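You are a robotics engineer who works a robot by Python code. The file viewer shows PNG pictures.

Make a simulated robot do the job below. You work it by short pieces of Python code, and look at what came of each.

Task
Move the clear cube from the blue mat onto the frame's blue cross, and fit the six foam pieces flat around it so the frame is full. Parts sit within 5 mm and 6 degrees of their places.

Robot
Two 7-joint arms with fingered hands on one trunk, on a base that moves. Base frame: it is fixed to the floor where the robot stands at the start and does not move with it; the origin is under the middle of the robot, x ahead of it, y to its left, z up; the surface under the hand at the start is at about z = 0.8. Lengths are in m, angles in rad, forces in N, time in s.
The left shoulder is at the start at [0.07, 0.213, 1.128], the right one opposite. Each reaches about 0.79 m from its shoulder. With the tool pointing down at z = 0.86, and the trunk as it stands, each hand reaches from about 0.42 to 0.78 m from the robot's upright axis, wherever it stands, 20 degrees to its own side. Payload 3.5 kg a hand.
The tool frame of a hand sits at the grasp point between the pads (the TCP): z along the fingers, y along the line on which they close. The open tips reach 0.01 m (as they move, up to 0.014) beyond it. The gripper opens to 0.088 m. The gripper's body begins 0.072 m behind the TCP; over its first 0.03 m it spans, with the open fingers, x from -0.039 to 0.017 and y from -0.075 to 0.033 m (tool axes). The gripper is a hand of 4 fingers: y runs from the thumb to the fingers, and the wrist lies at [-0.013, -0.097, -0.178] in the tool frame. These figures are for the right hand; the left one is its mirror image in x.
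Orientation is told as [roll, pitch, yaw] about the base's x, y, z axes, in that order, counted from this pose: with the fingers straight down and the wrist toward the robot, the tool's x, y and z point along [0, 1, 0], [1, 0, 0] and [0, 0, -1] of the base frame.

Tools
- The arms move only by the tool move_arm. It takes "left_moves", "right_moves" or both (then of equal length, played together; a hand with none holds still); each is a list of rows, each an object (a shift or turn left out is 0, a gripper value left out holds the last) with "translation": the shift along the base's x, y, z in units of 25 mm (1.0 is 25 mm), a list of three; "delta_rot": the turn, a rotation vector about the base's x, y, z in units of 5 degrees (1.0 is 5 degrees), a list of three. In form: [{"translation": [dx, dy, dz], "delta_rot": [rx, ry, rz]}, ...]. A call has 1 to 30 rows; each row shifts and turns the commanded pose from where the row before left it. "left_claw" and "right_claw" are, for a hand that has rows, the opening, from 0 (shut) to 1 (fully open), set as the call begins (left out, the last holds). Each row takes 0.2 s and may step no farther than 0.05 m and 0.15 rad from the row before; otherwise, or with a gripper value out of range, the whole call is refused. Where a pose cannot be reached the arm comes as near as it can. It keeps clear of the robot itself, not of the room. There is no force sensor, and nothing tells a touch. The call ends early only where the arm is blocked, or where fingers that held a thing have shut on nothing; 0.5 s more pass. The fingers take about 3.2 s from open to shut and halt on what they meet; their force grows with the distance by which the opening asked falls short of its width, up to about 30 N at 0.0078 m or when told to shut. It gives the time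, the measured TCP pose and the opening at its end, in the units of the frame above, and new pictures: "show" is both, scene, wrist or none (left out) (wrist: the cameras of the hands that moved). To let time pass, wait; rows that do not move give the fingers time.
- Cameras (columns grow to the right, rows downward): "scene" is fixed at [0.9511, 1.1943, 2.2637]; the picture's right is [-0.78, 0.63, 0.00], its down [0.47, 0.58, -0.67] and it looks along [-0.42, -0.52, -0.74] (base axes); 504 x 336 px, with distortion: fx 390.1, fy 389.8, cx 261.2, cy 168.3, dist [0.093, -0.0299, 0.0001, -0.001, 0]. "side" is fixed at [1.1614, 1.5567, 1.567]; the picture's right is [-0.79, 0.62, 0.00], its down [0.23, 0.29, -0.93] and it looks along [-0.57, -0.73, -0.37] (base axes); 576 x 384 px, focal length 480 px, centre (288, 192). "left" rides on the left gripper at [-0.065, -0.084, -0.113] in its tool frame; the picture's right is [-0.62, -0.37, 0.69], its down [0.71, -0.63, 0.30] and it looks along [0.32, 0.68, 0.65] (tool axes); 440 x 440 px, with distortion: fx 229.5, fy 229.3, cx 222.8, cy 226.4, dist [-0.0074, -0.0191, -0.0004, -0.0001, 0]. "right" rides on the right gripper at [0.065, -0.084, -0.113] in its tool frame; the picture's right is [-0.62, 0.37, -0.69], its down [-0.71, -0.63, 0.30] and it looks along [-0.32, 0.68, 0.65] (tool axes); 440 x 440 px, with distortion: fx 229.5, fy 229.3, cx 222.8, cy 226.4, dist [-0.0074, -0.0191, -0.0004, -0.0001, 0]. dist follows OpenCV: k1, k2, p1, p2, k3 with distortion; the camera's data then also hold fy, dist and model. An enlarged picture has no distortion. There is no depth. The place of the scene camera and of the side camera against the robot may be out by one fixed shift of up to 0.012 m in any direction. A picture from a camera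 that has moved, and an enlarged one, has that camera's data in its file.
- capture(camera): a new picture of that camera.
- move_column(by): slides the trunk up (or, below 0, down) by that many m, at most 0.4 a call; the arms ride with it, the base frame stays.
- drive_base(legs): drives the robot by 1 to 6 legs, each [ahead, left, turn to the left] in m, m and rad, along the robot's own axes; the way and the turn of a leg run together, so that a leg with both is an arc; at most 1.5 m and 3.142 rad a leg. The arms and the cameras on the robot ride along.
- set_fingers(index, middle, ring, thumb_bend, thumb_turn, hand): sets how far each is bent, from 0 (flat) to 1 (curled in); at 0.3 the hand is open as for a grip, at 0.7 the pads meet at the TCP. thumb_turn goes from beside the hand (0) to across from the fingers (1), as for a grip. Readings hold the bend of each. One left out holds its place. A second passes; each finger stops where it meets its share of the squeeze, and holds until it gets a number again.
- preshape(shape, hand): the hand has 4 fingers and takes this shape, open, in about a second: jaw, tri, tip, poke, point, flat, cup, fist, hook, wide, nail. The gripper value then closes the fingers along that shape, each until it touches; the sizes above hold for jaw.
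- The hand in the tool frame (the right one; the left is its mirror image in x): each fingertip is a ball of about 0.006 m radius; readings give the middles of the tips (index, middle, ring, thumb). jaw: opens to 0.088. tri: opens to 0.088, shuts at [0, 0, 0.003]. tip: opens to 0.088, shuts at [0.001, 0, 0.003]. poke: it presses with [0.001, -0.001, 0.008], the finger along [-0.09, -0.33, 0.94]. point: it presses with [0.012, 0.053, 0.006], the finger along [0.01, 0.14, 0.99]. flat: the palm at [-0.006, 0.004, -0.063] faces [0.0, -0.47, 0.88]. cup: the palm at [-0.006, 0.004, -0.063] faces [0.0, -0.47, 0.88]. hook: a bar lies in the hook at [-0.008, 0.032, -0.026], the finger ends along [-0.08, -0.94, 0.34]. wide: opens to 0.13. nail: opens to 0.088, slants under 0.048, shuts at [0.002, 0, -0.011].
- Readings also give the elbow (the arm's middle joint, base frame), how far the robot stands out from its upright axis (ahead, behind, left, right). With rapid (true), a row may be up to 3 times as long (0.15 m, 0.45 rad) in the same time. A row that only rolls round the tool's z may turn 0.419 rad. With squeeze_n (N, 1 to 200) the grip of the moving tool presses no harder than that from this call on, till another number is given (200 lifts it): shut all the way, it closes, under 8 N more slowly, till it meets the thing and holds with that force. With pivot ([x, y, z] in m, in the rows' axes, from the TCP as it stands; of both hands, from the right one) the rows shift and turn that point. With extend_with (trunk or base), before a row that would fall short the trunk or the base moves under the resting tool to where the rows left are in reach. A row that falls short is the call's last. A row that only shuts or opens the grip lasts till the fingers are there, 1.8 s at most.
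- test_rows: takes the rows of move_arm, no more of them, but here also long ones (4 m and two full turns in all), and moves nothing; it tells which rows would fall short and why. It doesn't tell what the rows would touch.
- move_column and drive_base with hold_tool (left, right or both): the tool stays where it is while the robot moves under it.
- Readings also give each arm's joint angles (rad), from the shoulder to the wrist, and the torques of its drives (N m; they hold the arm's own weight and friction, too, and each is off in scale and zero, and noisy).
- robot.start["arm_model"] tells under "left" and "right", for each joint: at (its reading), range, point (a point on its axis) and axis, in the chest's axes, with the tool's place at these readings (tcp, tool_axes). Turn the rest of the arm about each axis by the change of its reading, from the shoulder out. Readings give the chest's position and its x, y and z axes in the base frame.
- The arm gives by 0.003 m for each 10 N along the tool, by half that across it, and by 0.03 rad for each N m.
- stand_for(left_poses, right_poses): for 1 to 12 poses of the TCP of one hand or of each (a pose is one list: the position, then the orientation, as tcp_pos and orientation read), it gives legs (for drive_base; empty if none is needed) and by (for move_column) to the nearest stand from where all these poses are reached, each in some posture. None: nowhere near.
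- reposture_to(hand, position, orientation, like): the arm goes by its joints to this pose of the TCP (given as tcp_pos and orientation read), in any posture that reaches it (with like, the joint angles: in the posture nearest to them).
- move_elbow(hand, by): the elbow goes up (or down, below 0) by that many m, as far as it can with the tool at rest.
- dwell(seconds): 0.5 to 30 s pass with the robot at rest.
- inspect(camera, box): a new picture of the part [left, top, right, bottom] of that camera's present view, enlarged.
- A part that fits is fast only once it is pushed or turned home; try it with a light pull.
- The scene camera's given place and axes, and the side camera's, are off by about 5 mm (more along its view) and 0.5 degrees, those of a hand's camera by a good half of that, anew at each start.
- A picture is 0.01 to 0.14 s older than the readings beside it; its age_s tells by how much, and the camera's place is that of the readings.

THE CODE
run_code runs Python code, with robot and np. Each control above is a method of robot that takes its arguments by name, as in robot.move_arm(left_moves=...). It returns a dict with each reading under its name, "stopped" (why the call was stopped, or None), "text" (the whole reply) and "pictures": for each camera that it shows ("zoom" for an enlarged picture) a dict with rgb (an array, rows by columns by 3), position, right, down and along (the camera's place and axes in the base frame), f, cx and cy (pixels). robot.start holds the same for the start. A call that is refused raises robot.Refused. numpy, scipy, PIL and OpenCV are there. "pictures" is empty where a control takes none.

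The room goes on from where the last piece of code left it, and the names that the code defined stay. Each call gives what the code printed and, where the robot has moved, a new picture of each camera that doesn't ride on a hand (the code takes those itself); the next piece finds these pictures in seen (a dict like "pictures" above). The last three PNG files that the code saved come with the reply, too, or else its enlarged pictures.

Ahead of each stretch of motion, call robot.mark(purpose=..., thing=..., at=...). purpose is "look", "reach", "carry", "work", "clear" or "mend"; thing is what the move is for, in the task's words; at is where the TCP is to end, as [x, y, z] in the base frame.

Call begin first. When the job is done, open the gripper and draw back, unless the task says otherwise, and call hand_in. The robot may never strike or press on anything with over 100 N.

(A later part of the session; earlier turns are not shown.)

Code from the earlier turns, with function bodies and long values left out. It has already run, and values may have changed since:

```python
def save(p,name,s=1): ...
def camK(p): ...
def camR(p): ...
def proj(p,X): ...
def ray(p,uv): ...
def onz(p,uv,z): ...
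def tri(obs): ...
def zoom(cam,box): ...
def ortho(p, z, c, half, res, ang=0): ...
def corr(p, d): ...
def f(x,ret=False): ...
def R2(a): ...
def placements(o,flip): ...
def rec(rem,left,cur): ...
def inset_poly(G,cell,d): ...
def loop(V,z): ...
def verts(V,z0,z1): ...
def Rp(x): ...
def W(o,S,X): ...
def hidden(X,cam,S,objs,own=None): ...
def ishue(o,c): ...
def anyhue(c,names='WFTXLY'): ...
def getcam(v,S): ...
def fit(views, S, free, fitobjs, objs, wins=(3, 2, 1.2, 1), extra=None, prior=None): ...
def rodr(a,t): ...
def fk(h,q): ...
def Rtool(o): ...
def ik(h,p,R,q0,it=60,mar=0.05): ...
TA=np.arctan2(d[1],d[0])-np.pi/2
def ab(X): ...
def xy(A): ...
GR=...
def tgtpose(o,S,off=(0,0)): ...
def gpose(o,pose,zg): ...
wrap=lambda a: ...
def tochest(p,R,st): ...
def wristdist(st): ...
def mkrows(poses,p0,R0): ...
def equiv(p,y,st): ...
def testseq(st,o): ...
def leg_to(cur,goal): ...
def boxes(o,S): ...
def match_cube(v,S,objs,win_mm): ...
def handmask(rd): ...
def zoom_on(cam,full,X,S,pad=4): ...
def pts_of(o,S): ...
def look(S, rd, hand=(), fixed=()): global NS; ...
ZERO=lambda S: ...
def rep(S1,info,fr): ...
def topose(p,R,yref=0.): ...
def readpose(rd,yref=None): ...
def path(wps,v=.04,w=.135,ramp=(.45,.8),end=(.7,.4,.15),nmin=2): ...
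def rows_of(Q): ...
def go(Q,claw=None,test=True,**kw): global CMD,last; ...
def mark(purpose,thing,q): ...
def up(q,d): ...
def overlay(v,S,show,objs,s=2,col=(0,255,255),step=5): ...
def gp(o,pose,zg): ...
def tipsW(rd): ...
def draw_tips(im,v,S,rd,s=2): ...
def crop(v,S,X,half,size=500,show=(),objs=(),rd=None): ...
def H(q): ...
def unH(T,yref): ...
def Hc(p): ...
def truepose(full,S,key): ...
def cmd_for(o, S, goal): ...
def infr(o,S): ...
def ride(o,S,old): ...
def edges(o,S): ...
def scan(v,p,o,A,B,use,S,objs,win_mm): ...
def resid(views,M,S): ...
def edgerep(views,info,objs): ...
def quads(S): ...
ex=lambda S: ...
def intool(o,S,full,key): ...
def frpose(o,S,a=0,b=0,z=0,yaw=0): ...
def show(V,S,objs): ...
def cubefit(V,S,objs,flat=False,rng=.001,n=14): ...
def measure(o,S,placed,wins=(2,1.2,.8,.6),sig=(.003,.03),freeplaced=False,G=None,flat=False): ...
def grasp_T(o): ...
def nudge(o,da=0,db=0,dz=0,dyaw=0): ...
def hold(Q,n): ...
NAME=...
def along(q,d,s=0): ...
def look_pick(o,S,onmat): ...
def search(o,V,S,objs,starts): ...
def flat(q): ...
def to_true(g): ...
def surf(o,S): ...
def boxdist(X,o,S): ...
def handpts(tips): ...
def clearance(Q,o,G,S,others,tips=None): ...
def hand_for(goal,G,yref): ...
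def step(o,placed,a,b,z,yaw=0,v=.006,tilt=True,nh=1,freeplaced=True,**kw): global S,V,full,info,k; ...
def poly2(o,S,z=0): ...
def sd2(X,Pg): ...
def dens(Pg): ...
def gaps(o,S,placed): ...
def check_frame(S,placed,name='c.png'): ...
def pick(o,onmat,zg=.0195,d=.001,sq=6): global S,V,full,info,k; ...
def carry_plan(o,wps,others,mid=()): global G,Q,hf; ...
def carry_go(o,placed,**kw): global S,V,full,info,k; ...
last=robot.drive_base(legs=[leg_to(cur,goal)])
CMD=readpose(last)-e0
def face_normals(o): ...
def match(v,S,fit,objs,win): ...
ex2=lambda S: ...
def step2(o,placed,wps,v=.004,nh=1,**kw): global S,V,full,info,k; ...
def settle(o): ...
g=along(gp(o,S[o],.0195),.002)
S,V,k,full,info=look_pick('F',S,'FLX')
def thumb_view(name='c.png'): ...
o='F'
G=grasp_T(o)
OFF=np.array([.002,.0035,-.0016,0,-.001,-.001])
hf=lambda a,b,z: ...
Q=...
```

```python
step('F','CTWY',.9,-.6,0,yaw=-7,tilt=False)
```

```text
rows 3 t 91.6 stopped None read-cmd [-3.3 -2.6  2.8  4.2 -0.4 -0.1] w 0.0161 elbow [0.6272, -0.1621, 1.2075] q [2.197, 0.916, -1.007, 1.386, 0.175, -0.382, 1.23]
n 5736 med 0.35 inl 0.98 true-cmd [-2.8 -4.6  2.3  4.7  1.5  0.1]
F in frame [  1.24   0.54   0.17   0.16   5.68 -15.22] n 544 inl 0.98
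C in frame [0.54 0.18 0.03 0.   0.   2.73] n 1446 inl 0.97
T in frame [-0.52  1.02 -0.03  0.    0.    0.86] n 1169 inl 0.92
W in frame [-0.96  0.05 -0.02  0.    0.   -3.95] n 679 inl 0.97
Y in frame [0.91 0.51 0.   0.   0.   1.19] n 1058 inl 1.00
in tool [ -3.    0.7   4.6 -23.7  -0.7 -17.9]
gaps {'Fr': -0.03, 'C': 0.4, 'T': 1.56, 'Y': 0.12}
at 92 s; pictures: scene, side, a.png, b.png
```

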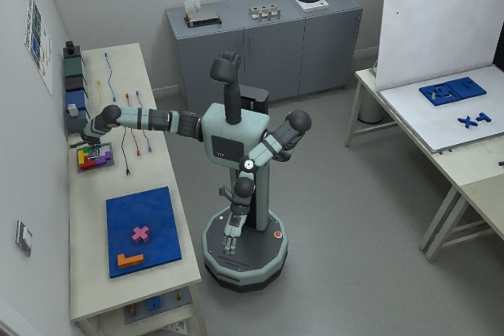

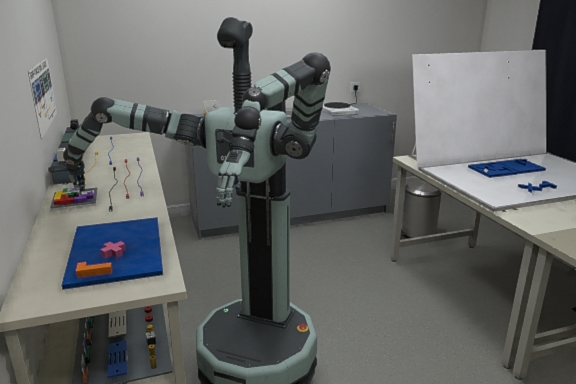

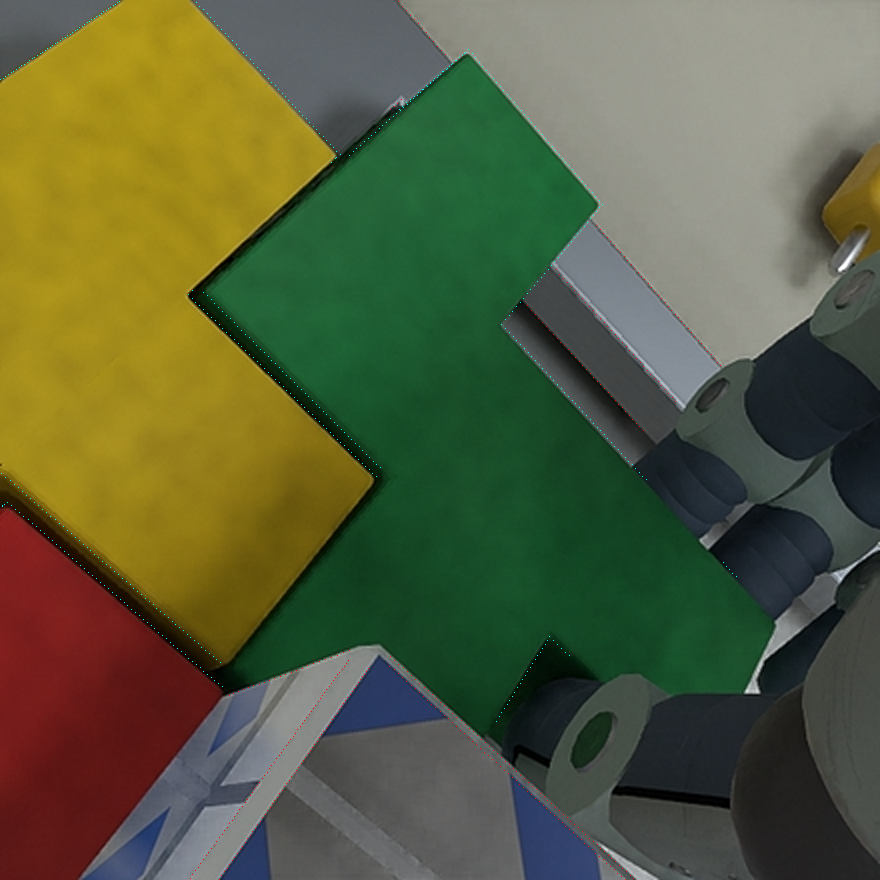

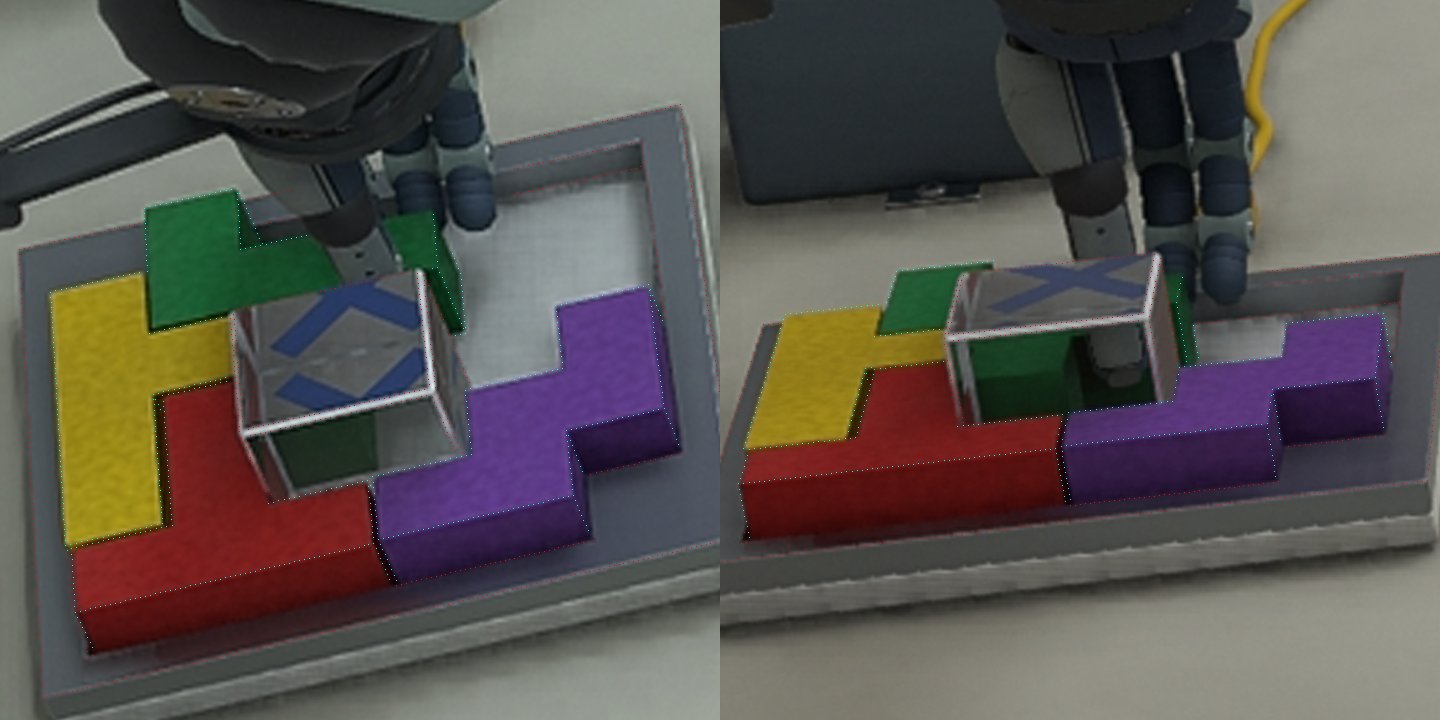

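```python
step('F','CTWY',.9,-.6,.1,yaw=-3,tilt=False)
```

```text
rows 3 t 92.3 stopped None read-cmd [-2.5 -3.9  3.2  3.5  1.  -1.3] w 0.0161 elbow [0.6247, -0.1603, 1.2098] q [2.201, 0.92, -1.016, 1.388, 0.166, -0.372, 1.22]
n 6076 med 0.31 inl 0.98 true-cmd [-3.2 -5.2  2.3  5.6  0.4 -1.5]
F in frame [ 0.89 -1.16 -0.14 -1.47  0.97  3.36] n 814 inl 0.98
C in frame [0.47 0.14 0.03 0.   0.   2.75] n 1402 inl 0.96
T in frame [-0.56  0.97 -0.03  0.    0.    0.23] n 1198 inl 0.94
W in frame [-0.96  0.14 -0.02  0.    0.    0.22] n 510 inl 0.97
Y in frame [0.92 0.43 0.   0.   0.   1.62] n 1315 inl 1.00
in tool [ -3.    0.8   4.3 -19.9  -3.6 -10. ]
gaps {'Fr': -0.13, 'C': 2.35, 'T': 3.1, 'Y': 1.07}
at 92 s; pictures: scene, side, a.png, b.png
```

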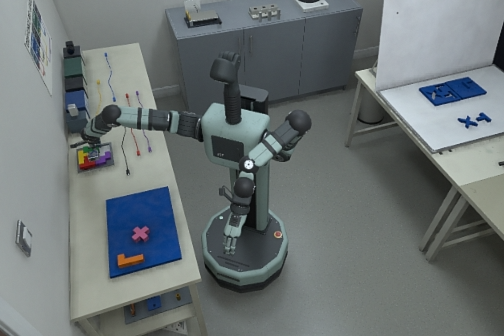

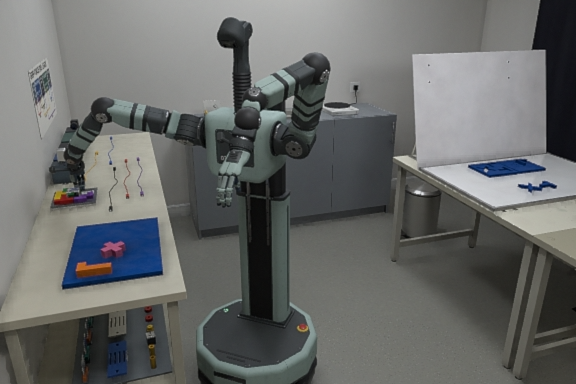

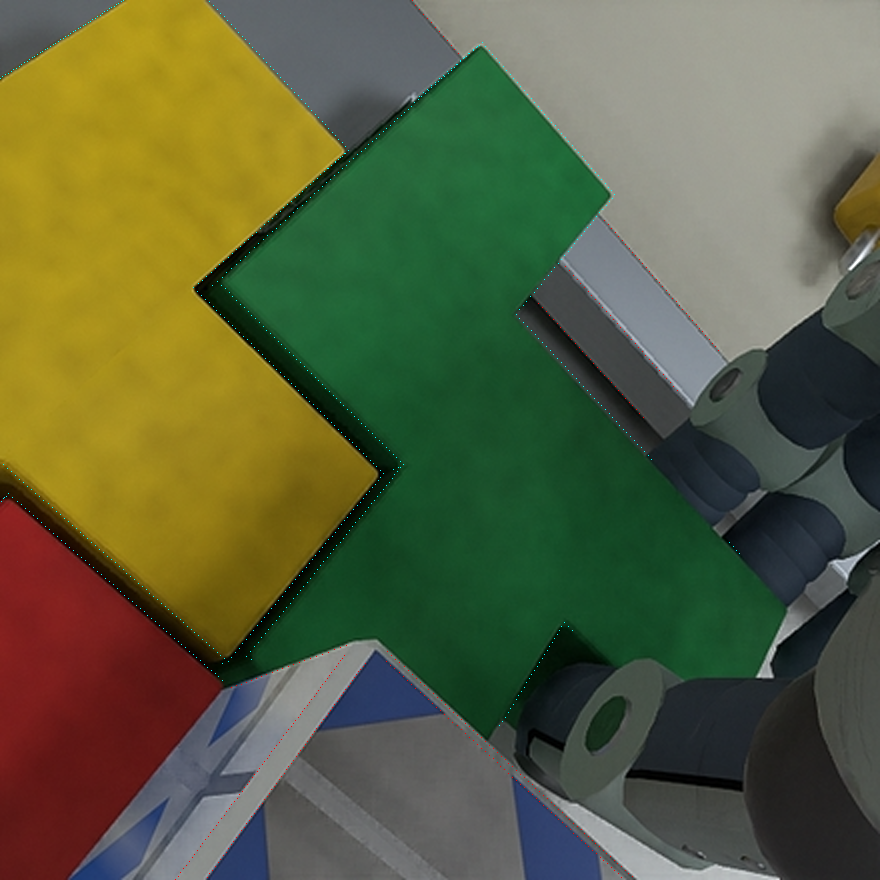

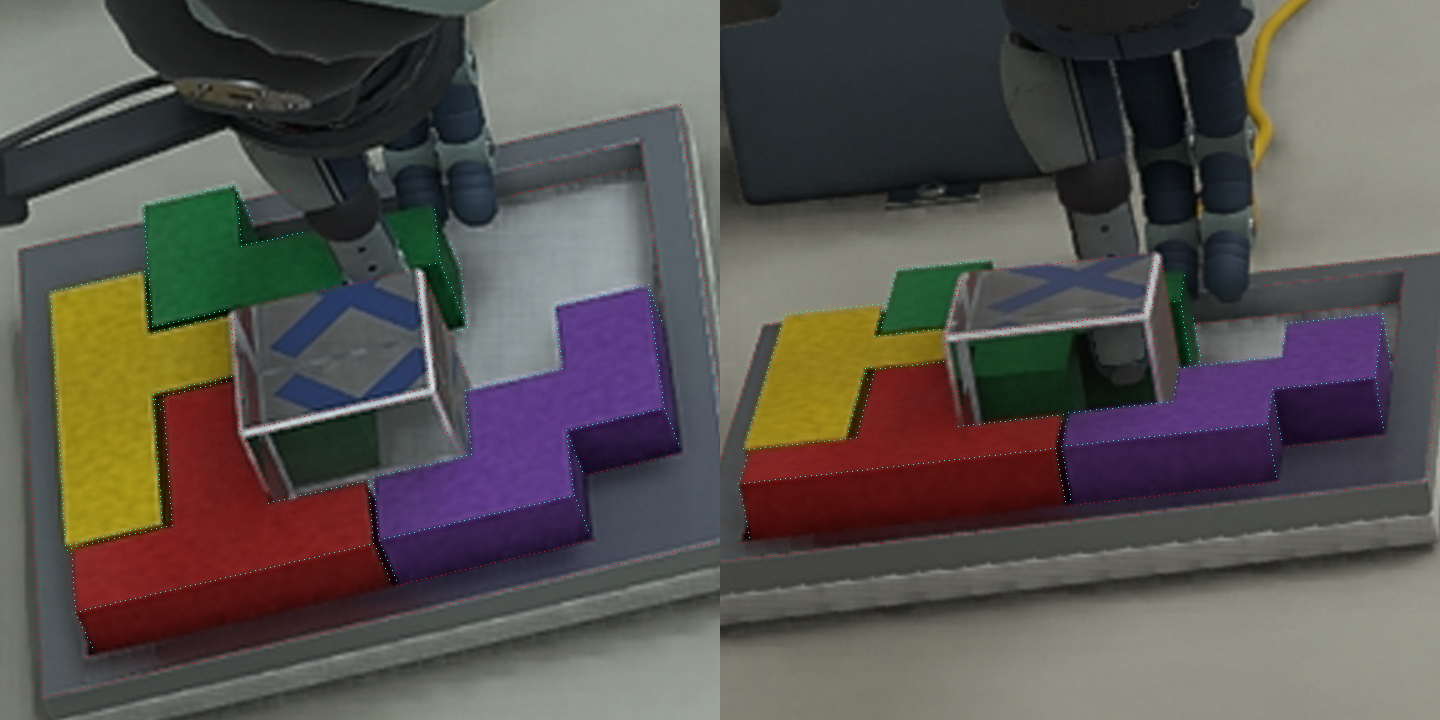

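```python
mark('clear',NAME['F'],up(CMD,.06))
go(np.array([CMD]),claw=.36,test=False);print(last['right_fingertips'])
S,V,k,full,info=measure('F',S,'CTWY',freeplaced=True,sig=(.0015,.02),wins=(1.5,1,.7,.5));gaps('F',S,'CTWY')
assert abs(infr('F',S)[2])<.001 and last['right_fingertips'][3][1]<-.0205;settle('F')
GR['L']=((-.0365,-.060),-90,.023)
OFF=np.array([.003,.0035,-.0016,0,-.001,-.001])
o='L';g=along(gp(o,S[o],.0195),.002);print(ab(g),np.degrees(g[5]-TA))
Q=path([up(CMD,.07),up(CMD,.10),up(g+OFF,.085),up(g+OFF,.022)],ramp=(.5,.9),w=.145)
print(len(Q));clearance(Q,None,None,S,['Fr','C']+list('TWYFLX'))
mark('reach',NAME[o],g)
go(Q,claw=.42);print(last['right_fingertips'])
S,V,k,full,info=look_pick('L',S,'LX')
S1=check_frame(S,'CTWYF')
```

```text
rows 1 t 93.7 stopped None read-cmd [-3.  -4.8  1.3  4.2  6.   5.7] w 0.0302 elbow [0.6262, -0.1638, 1.2073] q [2.199, 0.92, -1.014, 1.391, 0.164, -0.367, 1.215]
[[0.0044, 0.0218, 0.0035], [-0.0101, 0.0216, 0.004], [-0.0225, 0.0219, 0.0004], [0.0, -0.0233, 0.0034]]
n 5873 med 0.32 inl 0.98 true-cmd [-3.9 -6.1  0.7  6.4  3.3  4.7]
F in frame [-0.08  1.07  2.6  18.26 29.76 19.04] n 760 inl 0.94
C in frame [0.49 0.09 0.03 0.   0.   2.84] n 1456 inl 0.97
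T in frame [-0.55  0.93 -0.03  0.    0.    0.59] n 1146 inl 0.95
W in frame [-0.94  0.09 -0.02  0.    0.   -0.4 ] n 507 inl 0.97
Y in frame [0.93 0.48 0.   0.   0.   1.46] n 1188 inl 1.00
in tool [ -5.4   1.1   9.4 -45.2  16.9  -0.6]
gaps {'Fr': 0.44, 'C': -0.04, 'T': 1.43, 'Y': -0.2}
Traceback (most recent call last):
  File "code63", line 5, in <module>
    assert abs(infr('F',S)[2])<.001 and last['right_fingertips'][3][1]<-.0205;settle('F')
           ^^^^^^^^^^^^^^^^^^^^^^^^^^^^^^^^^^^^^^^^^^^^^^^^^^^^^^^^^^^^^^^^^^
AssertionError
at 94 s; pictures: scene, side, 643_zoom.png, 644_zoom.png, 645_zoom.png
```

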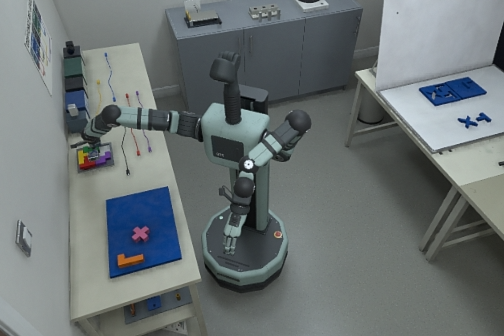

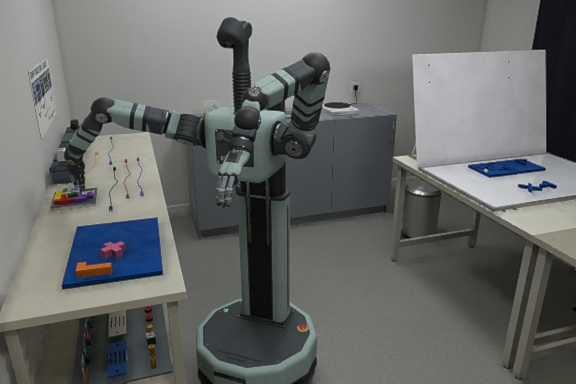

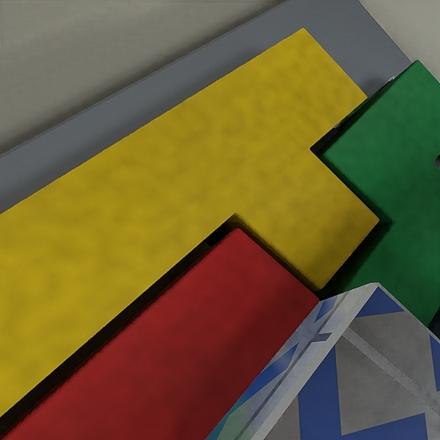

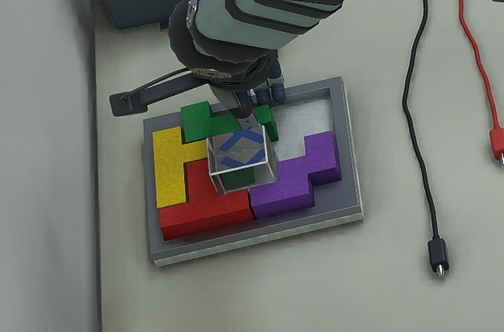

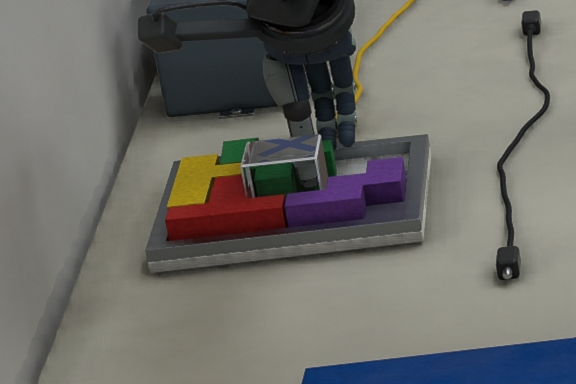

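```python
objs=['Fr']+list('CTWYF');edgerep(V,info,['F'])
T=dict(S);T['F']=frpose('F',S,.0009,-.0011,0,.003)
T,inf=fit(V,T,{'F':[.001]*3+[.02]*3},['F'],objs,wins=(.7,.6,.5));print((infr('F',T)*1e3).round(2),inf['n'],inf['inl']);edgerep(V,inf,['F'])
save(np.hstack([overlay(V[0],x,objs,objs,s=1.6) for x in(S,T)]),'a.png')
save(np.vstack([np.hstack([crop(v,x,S['F'][:3]+[0,0,.02],.055,500,objs,objs) for x in(S,T)]) for v in V[-2:]]),'b.png')
```

```text
r F 0:0.17(27) 1:0.01(23) 2:0.02(18) 3:-0.01(38) 6:-0.01(13) 9:0.03(23) 10:0.04(12) 21:-0.15(12)
r F 0:0.11(17) 1:0.04(9) 2:0.09(6) 3:0.07(17) 6:0.04(6) 9:-0.16(13) 10:-0.22(9) 21:-0.08(5)
r F 3:-0.03(34) 6:-0.00(13) 9:0.07(21)
r F 3:-0.02(21) 6:-0.01(10) 9:-0.02(11)
r F 0:0.19(19) 1:-0.01(17) 2:0.02(12) 3:-0.01(21) 6:-0.01(11) 9:0.05(22) 10:-0.07(8) 21:-0.04(9)
r F 0:0.16(4) 2:0.01(8) 3:0.01(21) 6:0.05(8) 9:-0.03(16) 10:-0.09(4)
r F 3:-0.00(4) 6:-0.01(11) 8:-0.21(6)
r F 6:0.01(10)
r F 3:0.03(18) 6:0.03(10) 8:-0.09(4) 9:-0.02(8)
r F 0:0.15(19) 1:0.06(4) 9:0.05(22) 10:-0.11(7) 21:-0.05(10)
scene F 0:-0.55(5) 1:-0.05(5) 3:-0.51(4) 9:0.38(4) 22:-0.02(4)
side F 1:-0.94(5) 24:-0.93(6)
[-0.16  0.71  2.21 15.3  27.05 21.77] 756 0.9444444444444444
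r F 0:0.26(28) 1:0.01(23) 2:0.01(18) 3:-0.01(40) 6:-0.00(13) 9:0.02(23) 10:0.04(13) 21:-0.12(13)
r F 0:0.25(17) 1:0.05(9) 2:0.03(7) 3:0.09(17) 6:0.08(6) 9:-0.16(12) 10:-0.16(10) 21:-0.03(6)
r F 3:-0.03(34) 6:-0.02(5) 9:0.07(21)
r F 3:-0.01(21) 6:0.02(10) 9:-0.03(11)
r F 0:0.33(20) 1:-0.01(17) 2:0.01(12) 3:-0.00(21) 9:0.04(22) 10:-0.07(8) 21:-0.03(10)
r F 0:0.31(4) 2:0.00(8) 3:0.01(21) 6:0.07(8) 9:-0.03(16) 10:-0.06(4)
r F 3:-0.00(4) 6:0.00(9)
r F 6:0.03(10)
r F 3:0.03(18) 6:0.05(9) 9:-0.01(8)
r F 0:0.29(19) 1:0.06(4) 9:0.04(23) 10:-0.11(8) 21:-0.02(10)
scene F 0:-1.21(7) 1:-0.03(5) 3:-0.42(4) 9:0.24(4)
side F 1:-0.76(5) 24:-0.76(6) 25:-1.25(4)
at 94 s; pictures: a.png, b.png
```

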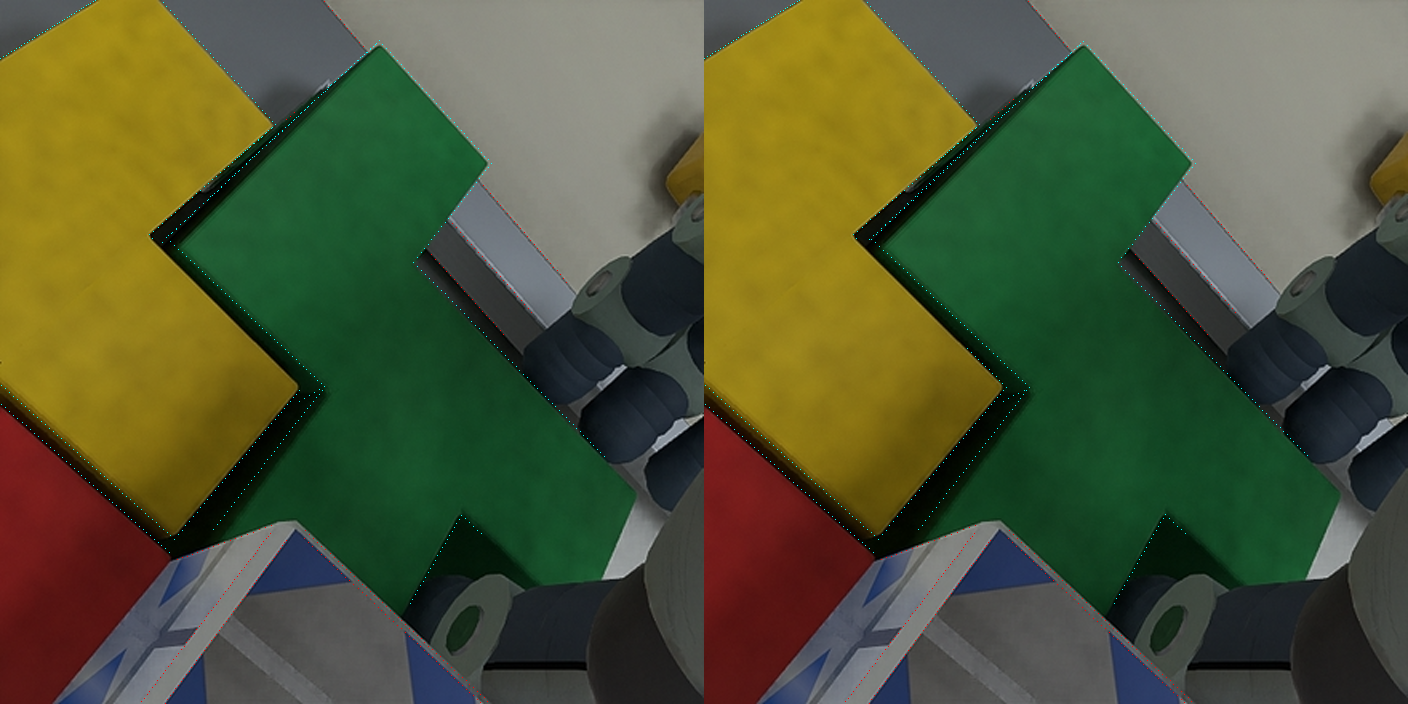

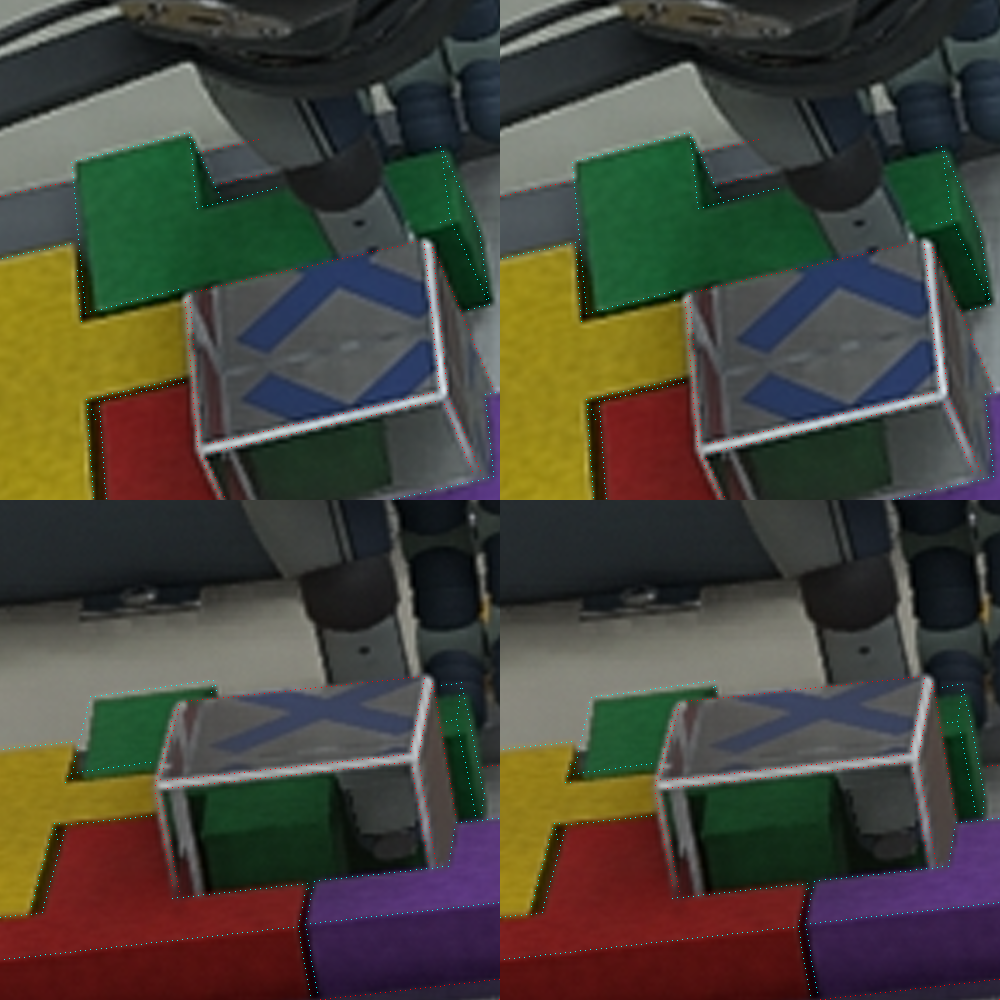

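```python
def multi(o,V,S,objs,n=10,rng=.0012):
    rs=np.random.RandomState(1);res=[]
    for i in range(n):
        T=dict(S);T[o]=frpose(o,S,*(rs.randn(2)*rng),0,rs.randn()*.01)
        T,inf=fit(V,T,{o:[.002,.002,0,0,0,.03]},[o],objs,wins=(1.5,1,.6,.5));res.append(((np.abs(inf['r'])<1.5).sum(),i,T))
    res.sort(reverse=True,key=lambda x:x[0]);T=res[0][2];print(o,'flat',(infr(o,T)*1e3).round(2),[int(r[0]) for r in res])
    U,inf=fit(V,T,{o:[.002]*3+[.03]*3},[o],objs,wins=(.5,.5));print(o,'free',(infr(o,U)*1e3).round(2),inf['n'],inf['inl'])
    return T
S=multi('F',[V[0]]+V[-2:],S,objs);gaps('F',S,'CTWY');print((intool('F',S,full,k)*1e3).round(1))
show(V,S,objs)
```

```text
F flat [-0.44 -1.35  0.    0.    0.   44.03] [232, 225, 225, 122, 120, 103, 102, 100, 89, 78]
F free [-0.52 -1.3   0.06  0.16  4.31 42.04] 249 0.963855421686747
gaps {'Fr': -0.09, 'C': 2.23, 'T': 3.9, 'Y': 1.47}
[ -2.8  -0.1   6.  -15.8  -1.9  24.6]
at 94 s; pictures: a.png, b.png
```

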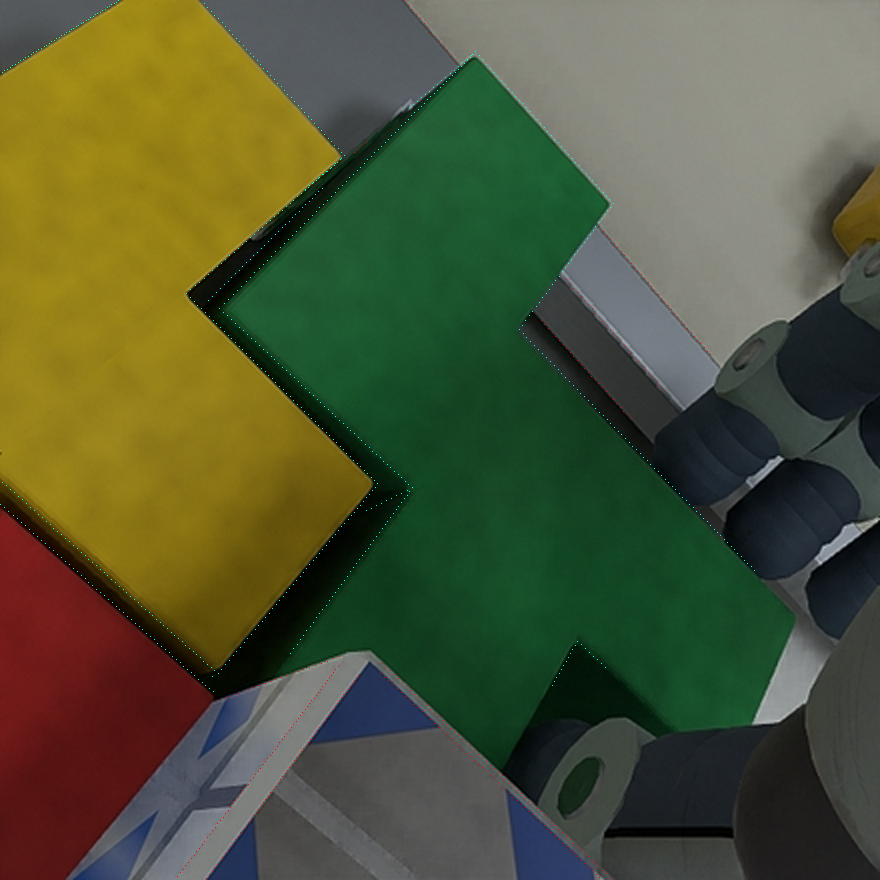

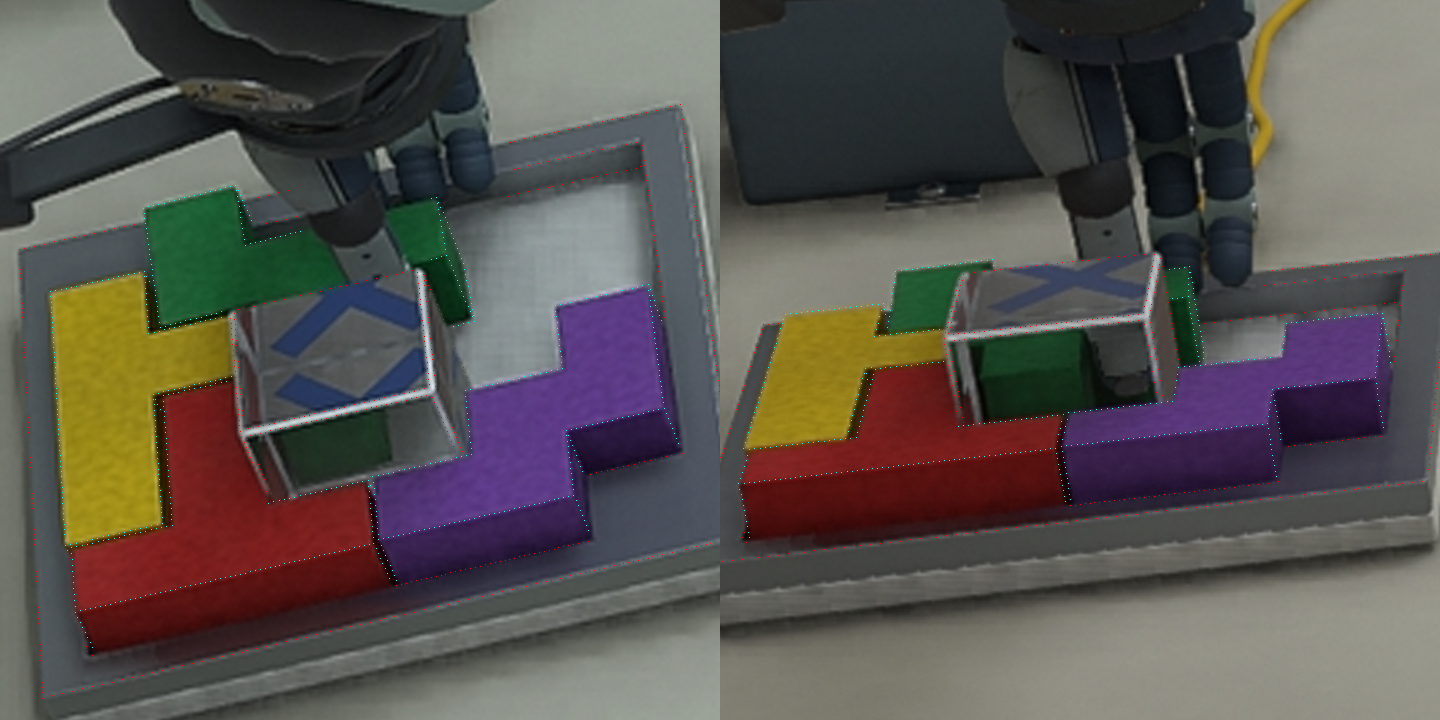

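```python
GR['L']=((-.0365,-.060),-90,.023)
OFF=np.array([.003,.0035,-.0016,0,-.001,-.001])
o='L';g=along(gp(o,S[o],.0195),.002);print(ab(g),np.degrees(g[5]-TA))
Q=path([up(CMD,.07),up(CMD,.10),up(g+OFF,.085),up(g+OFF,.022)],ramp=(.5,.9),w=.145)
print(len(Q));clearance(Q,None,None,S,['Fr','C']+list('TWYFLX'))
mark('reach',NAME[o],g)
go(Q,claw=.40);print(last['right_fingertips'])
S,V,k,full,info=look_pick('L',S,'LX')
S1=check_frame(S,'CTWYF')
```

```text
[0.71168706 0.53456213] 89.15396513785804
26
clearance (hand, piece) mm {'Fr': (13.3, 999.0), 'C': (-1.6, 999.0), 'T': (27.8, 999.0), 'W': (29.8, 999.0), 'Y': (27.2, 999.0), 'F': (-1.0, 999.0), 'L': (6.6, 999.0)}
rows 26 t 100.1 stopped None read-cmd [-2.9 -5.5  3.  -0.6 -3.1  0.7] w 0.0327 elbow [0.6287, 0.0902, 1.2359] q [2.033, 0.089, -0.394, 1.335, -0.766, -0.117, -0.482]
[[0.0058, 0.0241, 0.0041], [-0.0092, 0.0229, 0.0045], [-0.023, 0.024, 0.0002], [-0.0006, -0.025, 0.0031]]
n 1593 med 0.30 inl 0.94 true-cmd [-3.7 -4.1  2.  -1.  -2.  -0.4] moved [-0.1 -0.   0.1 -3.2  2.2  0. ] in tool [ -1.1  -0.3 -17.8   3.9   3.9   1.5]
T flat [-0.53  1.19  0.86] free [ -0.8   0.5   0.7 -26.7   5.6  -7.5]
W flat [-0.91  0.19  3.03] free [-0.8  0.  -0.1 -1.6 -2.2  3.6]
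Y flat [1.12 0.41 3.56] free [  1.5  -0.   -0.1  10.  -15.9   6.2]
F flat [-0.34 -1.54 46.27] free [-0.2 -1.8 -0.2  8.1 -6.1 49.7]
at 100 s; pictures: scene, side, a.png, b.png, c.png
```

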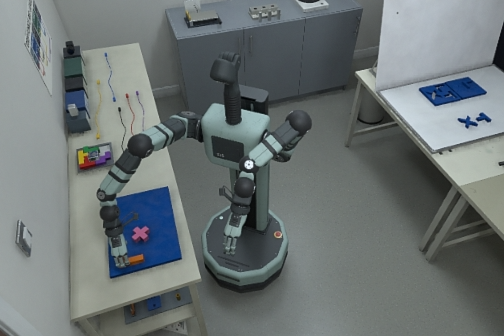

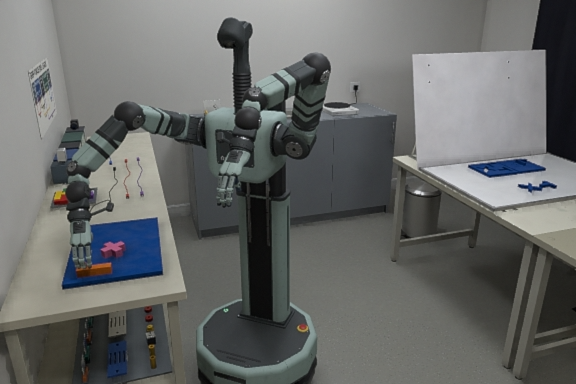

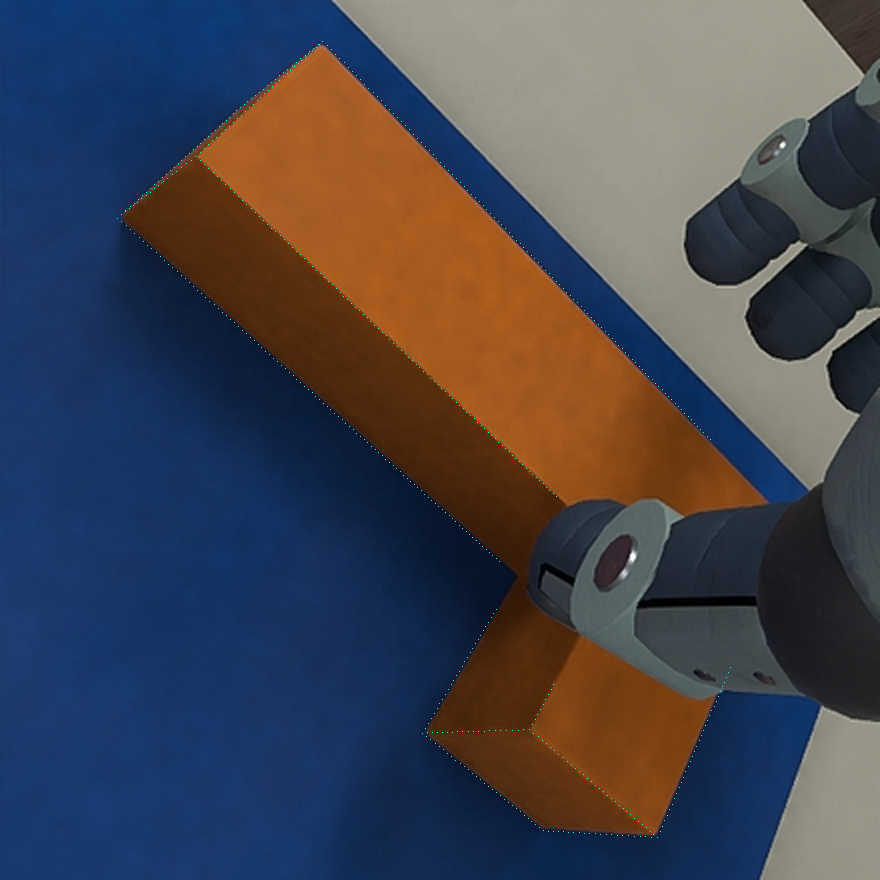

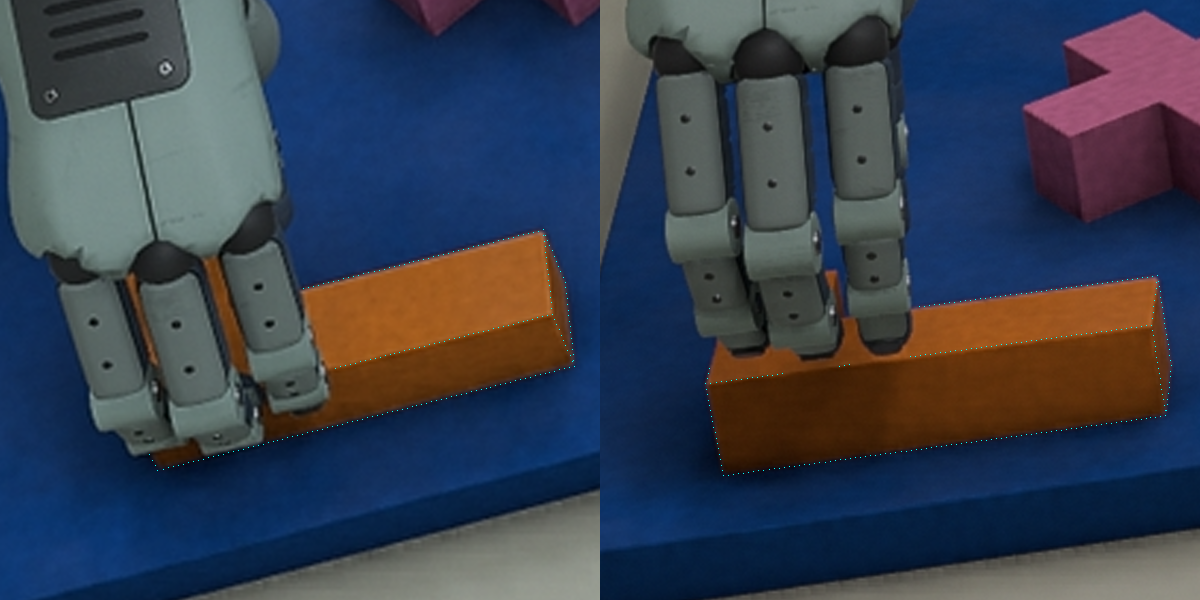

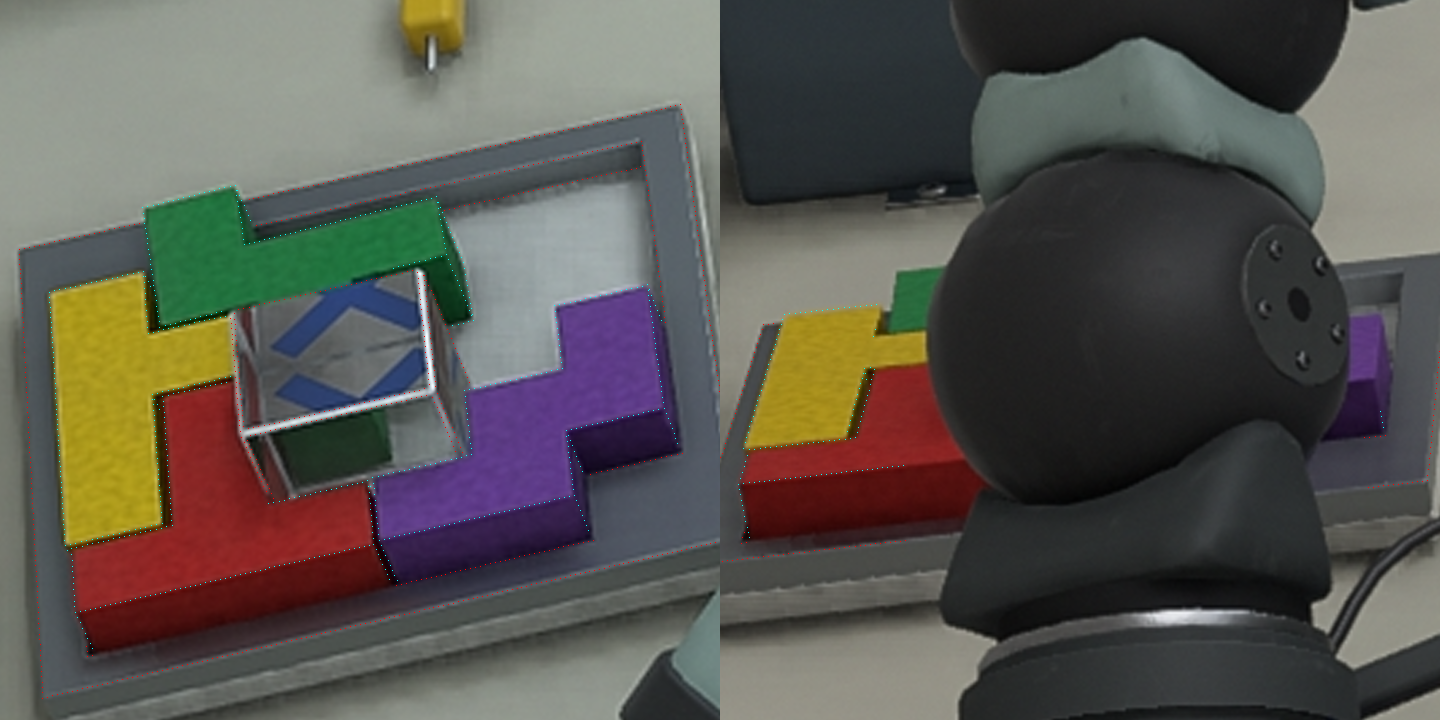

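```python
pick('L','LX',d=.002,sq=8)
o='L';G=grasp_T(o);yr=S['Fr'][5]+np.radians(GR[o][1]);OFF=np.array([.004,.0055,-.002,0,-.005,-.002])
hf=lambda a,b,z: hand_for(frpose(o,S,a,b,z),G,yr)+OFF
Q=path([up(CMD,.05),up(CMD,.08),hf(-.02,.02,.10),hf(-.012,-.016,.075),hf(-.008,-.011,.045),hf(-.006,-.009,.022)],w=.148,v=.045,ramp=(.4,.8),end=(.6,.3,.12))
print(len(Q));clearance(Q,o,G,S,['Fr']+list('CTWYFX'))
```

```text
rows 4 t 101.2 stopped None read-cmd [-1.9 -3.2  0.6 -0.3 -2.7 -0. ] w 0.0327 elbow [0.6398, 0.0907, 1.2169] q [1.969, 0.099, -0.379, 1.29, -0.754, -0.098, -0.487]
n 1429 med 0.35 inl 0.94 true-cmd [-1.8 -3.3  0.9 -3.  -2.5 -1.1] moved [-0.1 -0.   0.1 -2.  -0.5 -0.9] in tool [-3.   1.3  5.4  2.4  3.9  0.4]
rows 1 t 102.7 stopped None read-cmd [-1.9 -3.3  0.9 -1.1 -4.6 -0. ] w 0.0182 elbow [0.6398, 0.0907, 1.2169] q [1.969, 0.099, -0.379, 1.292, -0.752, -0.096, -0.487]
[[0.0054, 0.0137, 0.0041], [-0.0088, 0.0141, 0.0034], [-0.023, 0.0119, 0.0002], [0.0009, -0.017, 0.0028]]
n 1341 med 0.35 inl 0.94 true-cmd [-1.7 -3.4  1.2 -3.3 -2.9 -1.6] moved [ -0.3   1.5   0.4  -3.4  12.5 -85.5] in tool [ -2.    1.6   5.5  13.2  11.7 -84.5]
27
clearance (hand, piece) mm {'Fr': (19.2, 11.0), 'W': (42.5, 27.4), 'Y': (66.2, 28.5), 'F': (15.2, 0.2)}
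at 103 s; pictures: scene, side, a.png, b.png
```

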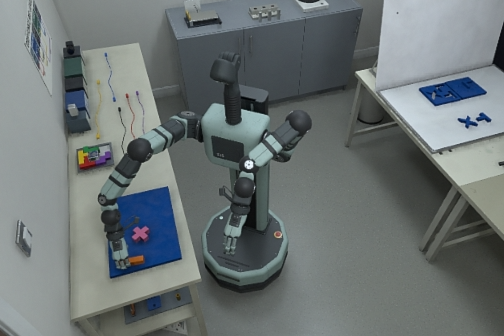

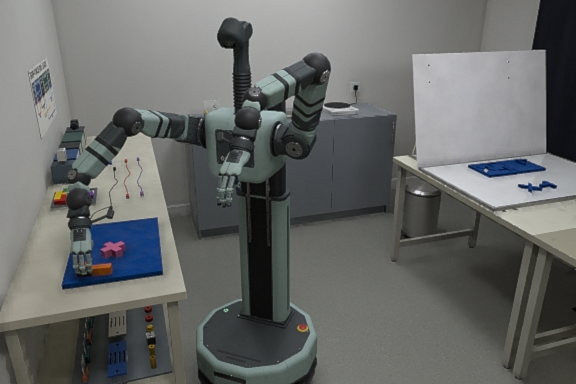

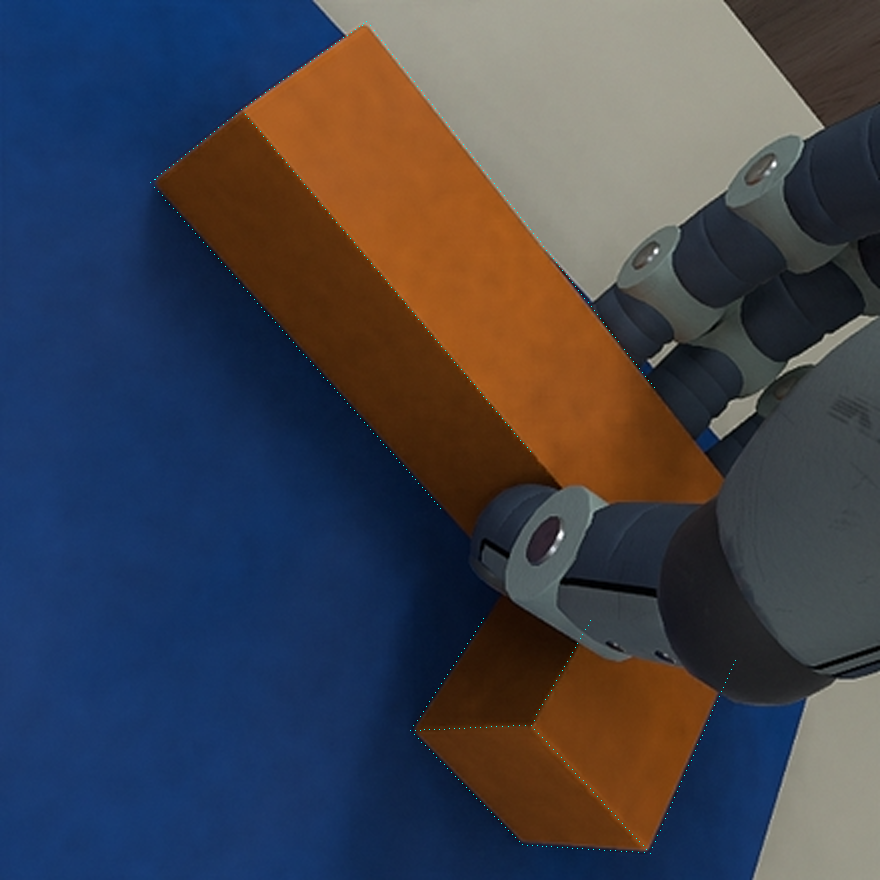

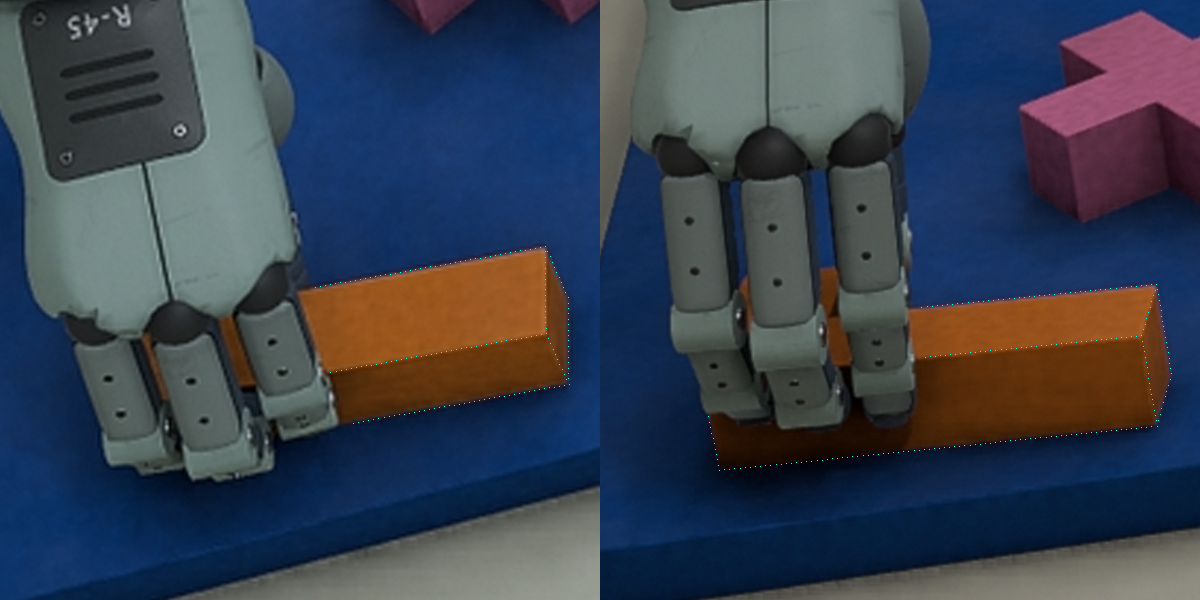

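```python
Q=path([up(CMD,.05),up(CMD,.08),hf(-.02,.02,.10),hf(-.012,-.016,.075),hf(-.008,-.012,.045),hf(-.006,-.010,.027)],w=.148,v=.045,ramp=(.4,.8),end=(.6,.3,.12))
assert clearance(Q-OFF,o,G,S,['Fr']+list('CTWYFX'))>5
carry_go('L','CTWYF')
```

```text
clearance (hand, piece) mm {'Fr': (26.3, 18.2), 'F': (21.4, 7.9)}
rows 27 t 109.3 stopped None read-cmd [-2.5 -5.2 -0.1 -0.6  8.   3. ] w 0.0178 elbow [0.6164, -0.1663, 1.2295] q [2.323, 0.899, -1.21, 1.504, 0.082, -0.284, 1.101]
[[0.0054, 0.0137, 0.0041], [-0.0088, 0.0141, 0.0034], [-0.023, 0.0134, -0.0004], [-0.0005, -0.0174, 0.0016]]
n 6601 med 0.35 inl 0.98 true-cmd [-2.3 -6.  -0.2  4.1 10.  -1.1]
L in frame [-5.43 -9.84 24.63 -9.06 28.27 30.17] n 1225 inl 0.99
C in frame [ 0.57 -0.05  0.03  0.    0.    1.06] n 1029 inl 0.92
T in frame [-0.5   0.85 -0.03  0.    0.    1.63] n 156 inl 0.86
W in frame [-1.03  0.17 -0.02  0.    0.    0.47] n 744 inl 0.95
Y in frame [1.1  0.32 0.   0.   0.   1.83] n 708 inl 0.99
F in frame [-0.38 -1.45  0.    0.    0.   42.76] n 1903 inl 0.98
in tool [ -2.1   1.2   5.5  -9.8   2.3 -51.1]
gaps {'Fr': -10.77, 'F': 7.12}
at 109 s; pictures: scene, side, a.png, b.png
```

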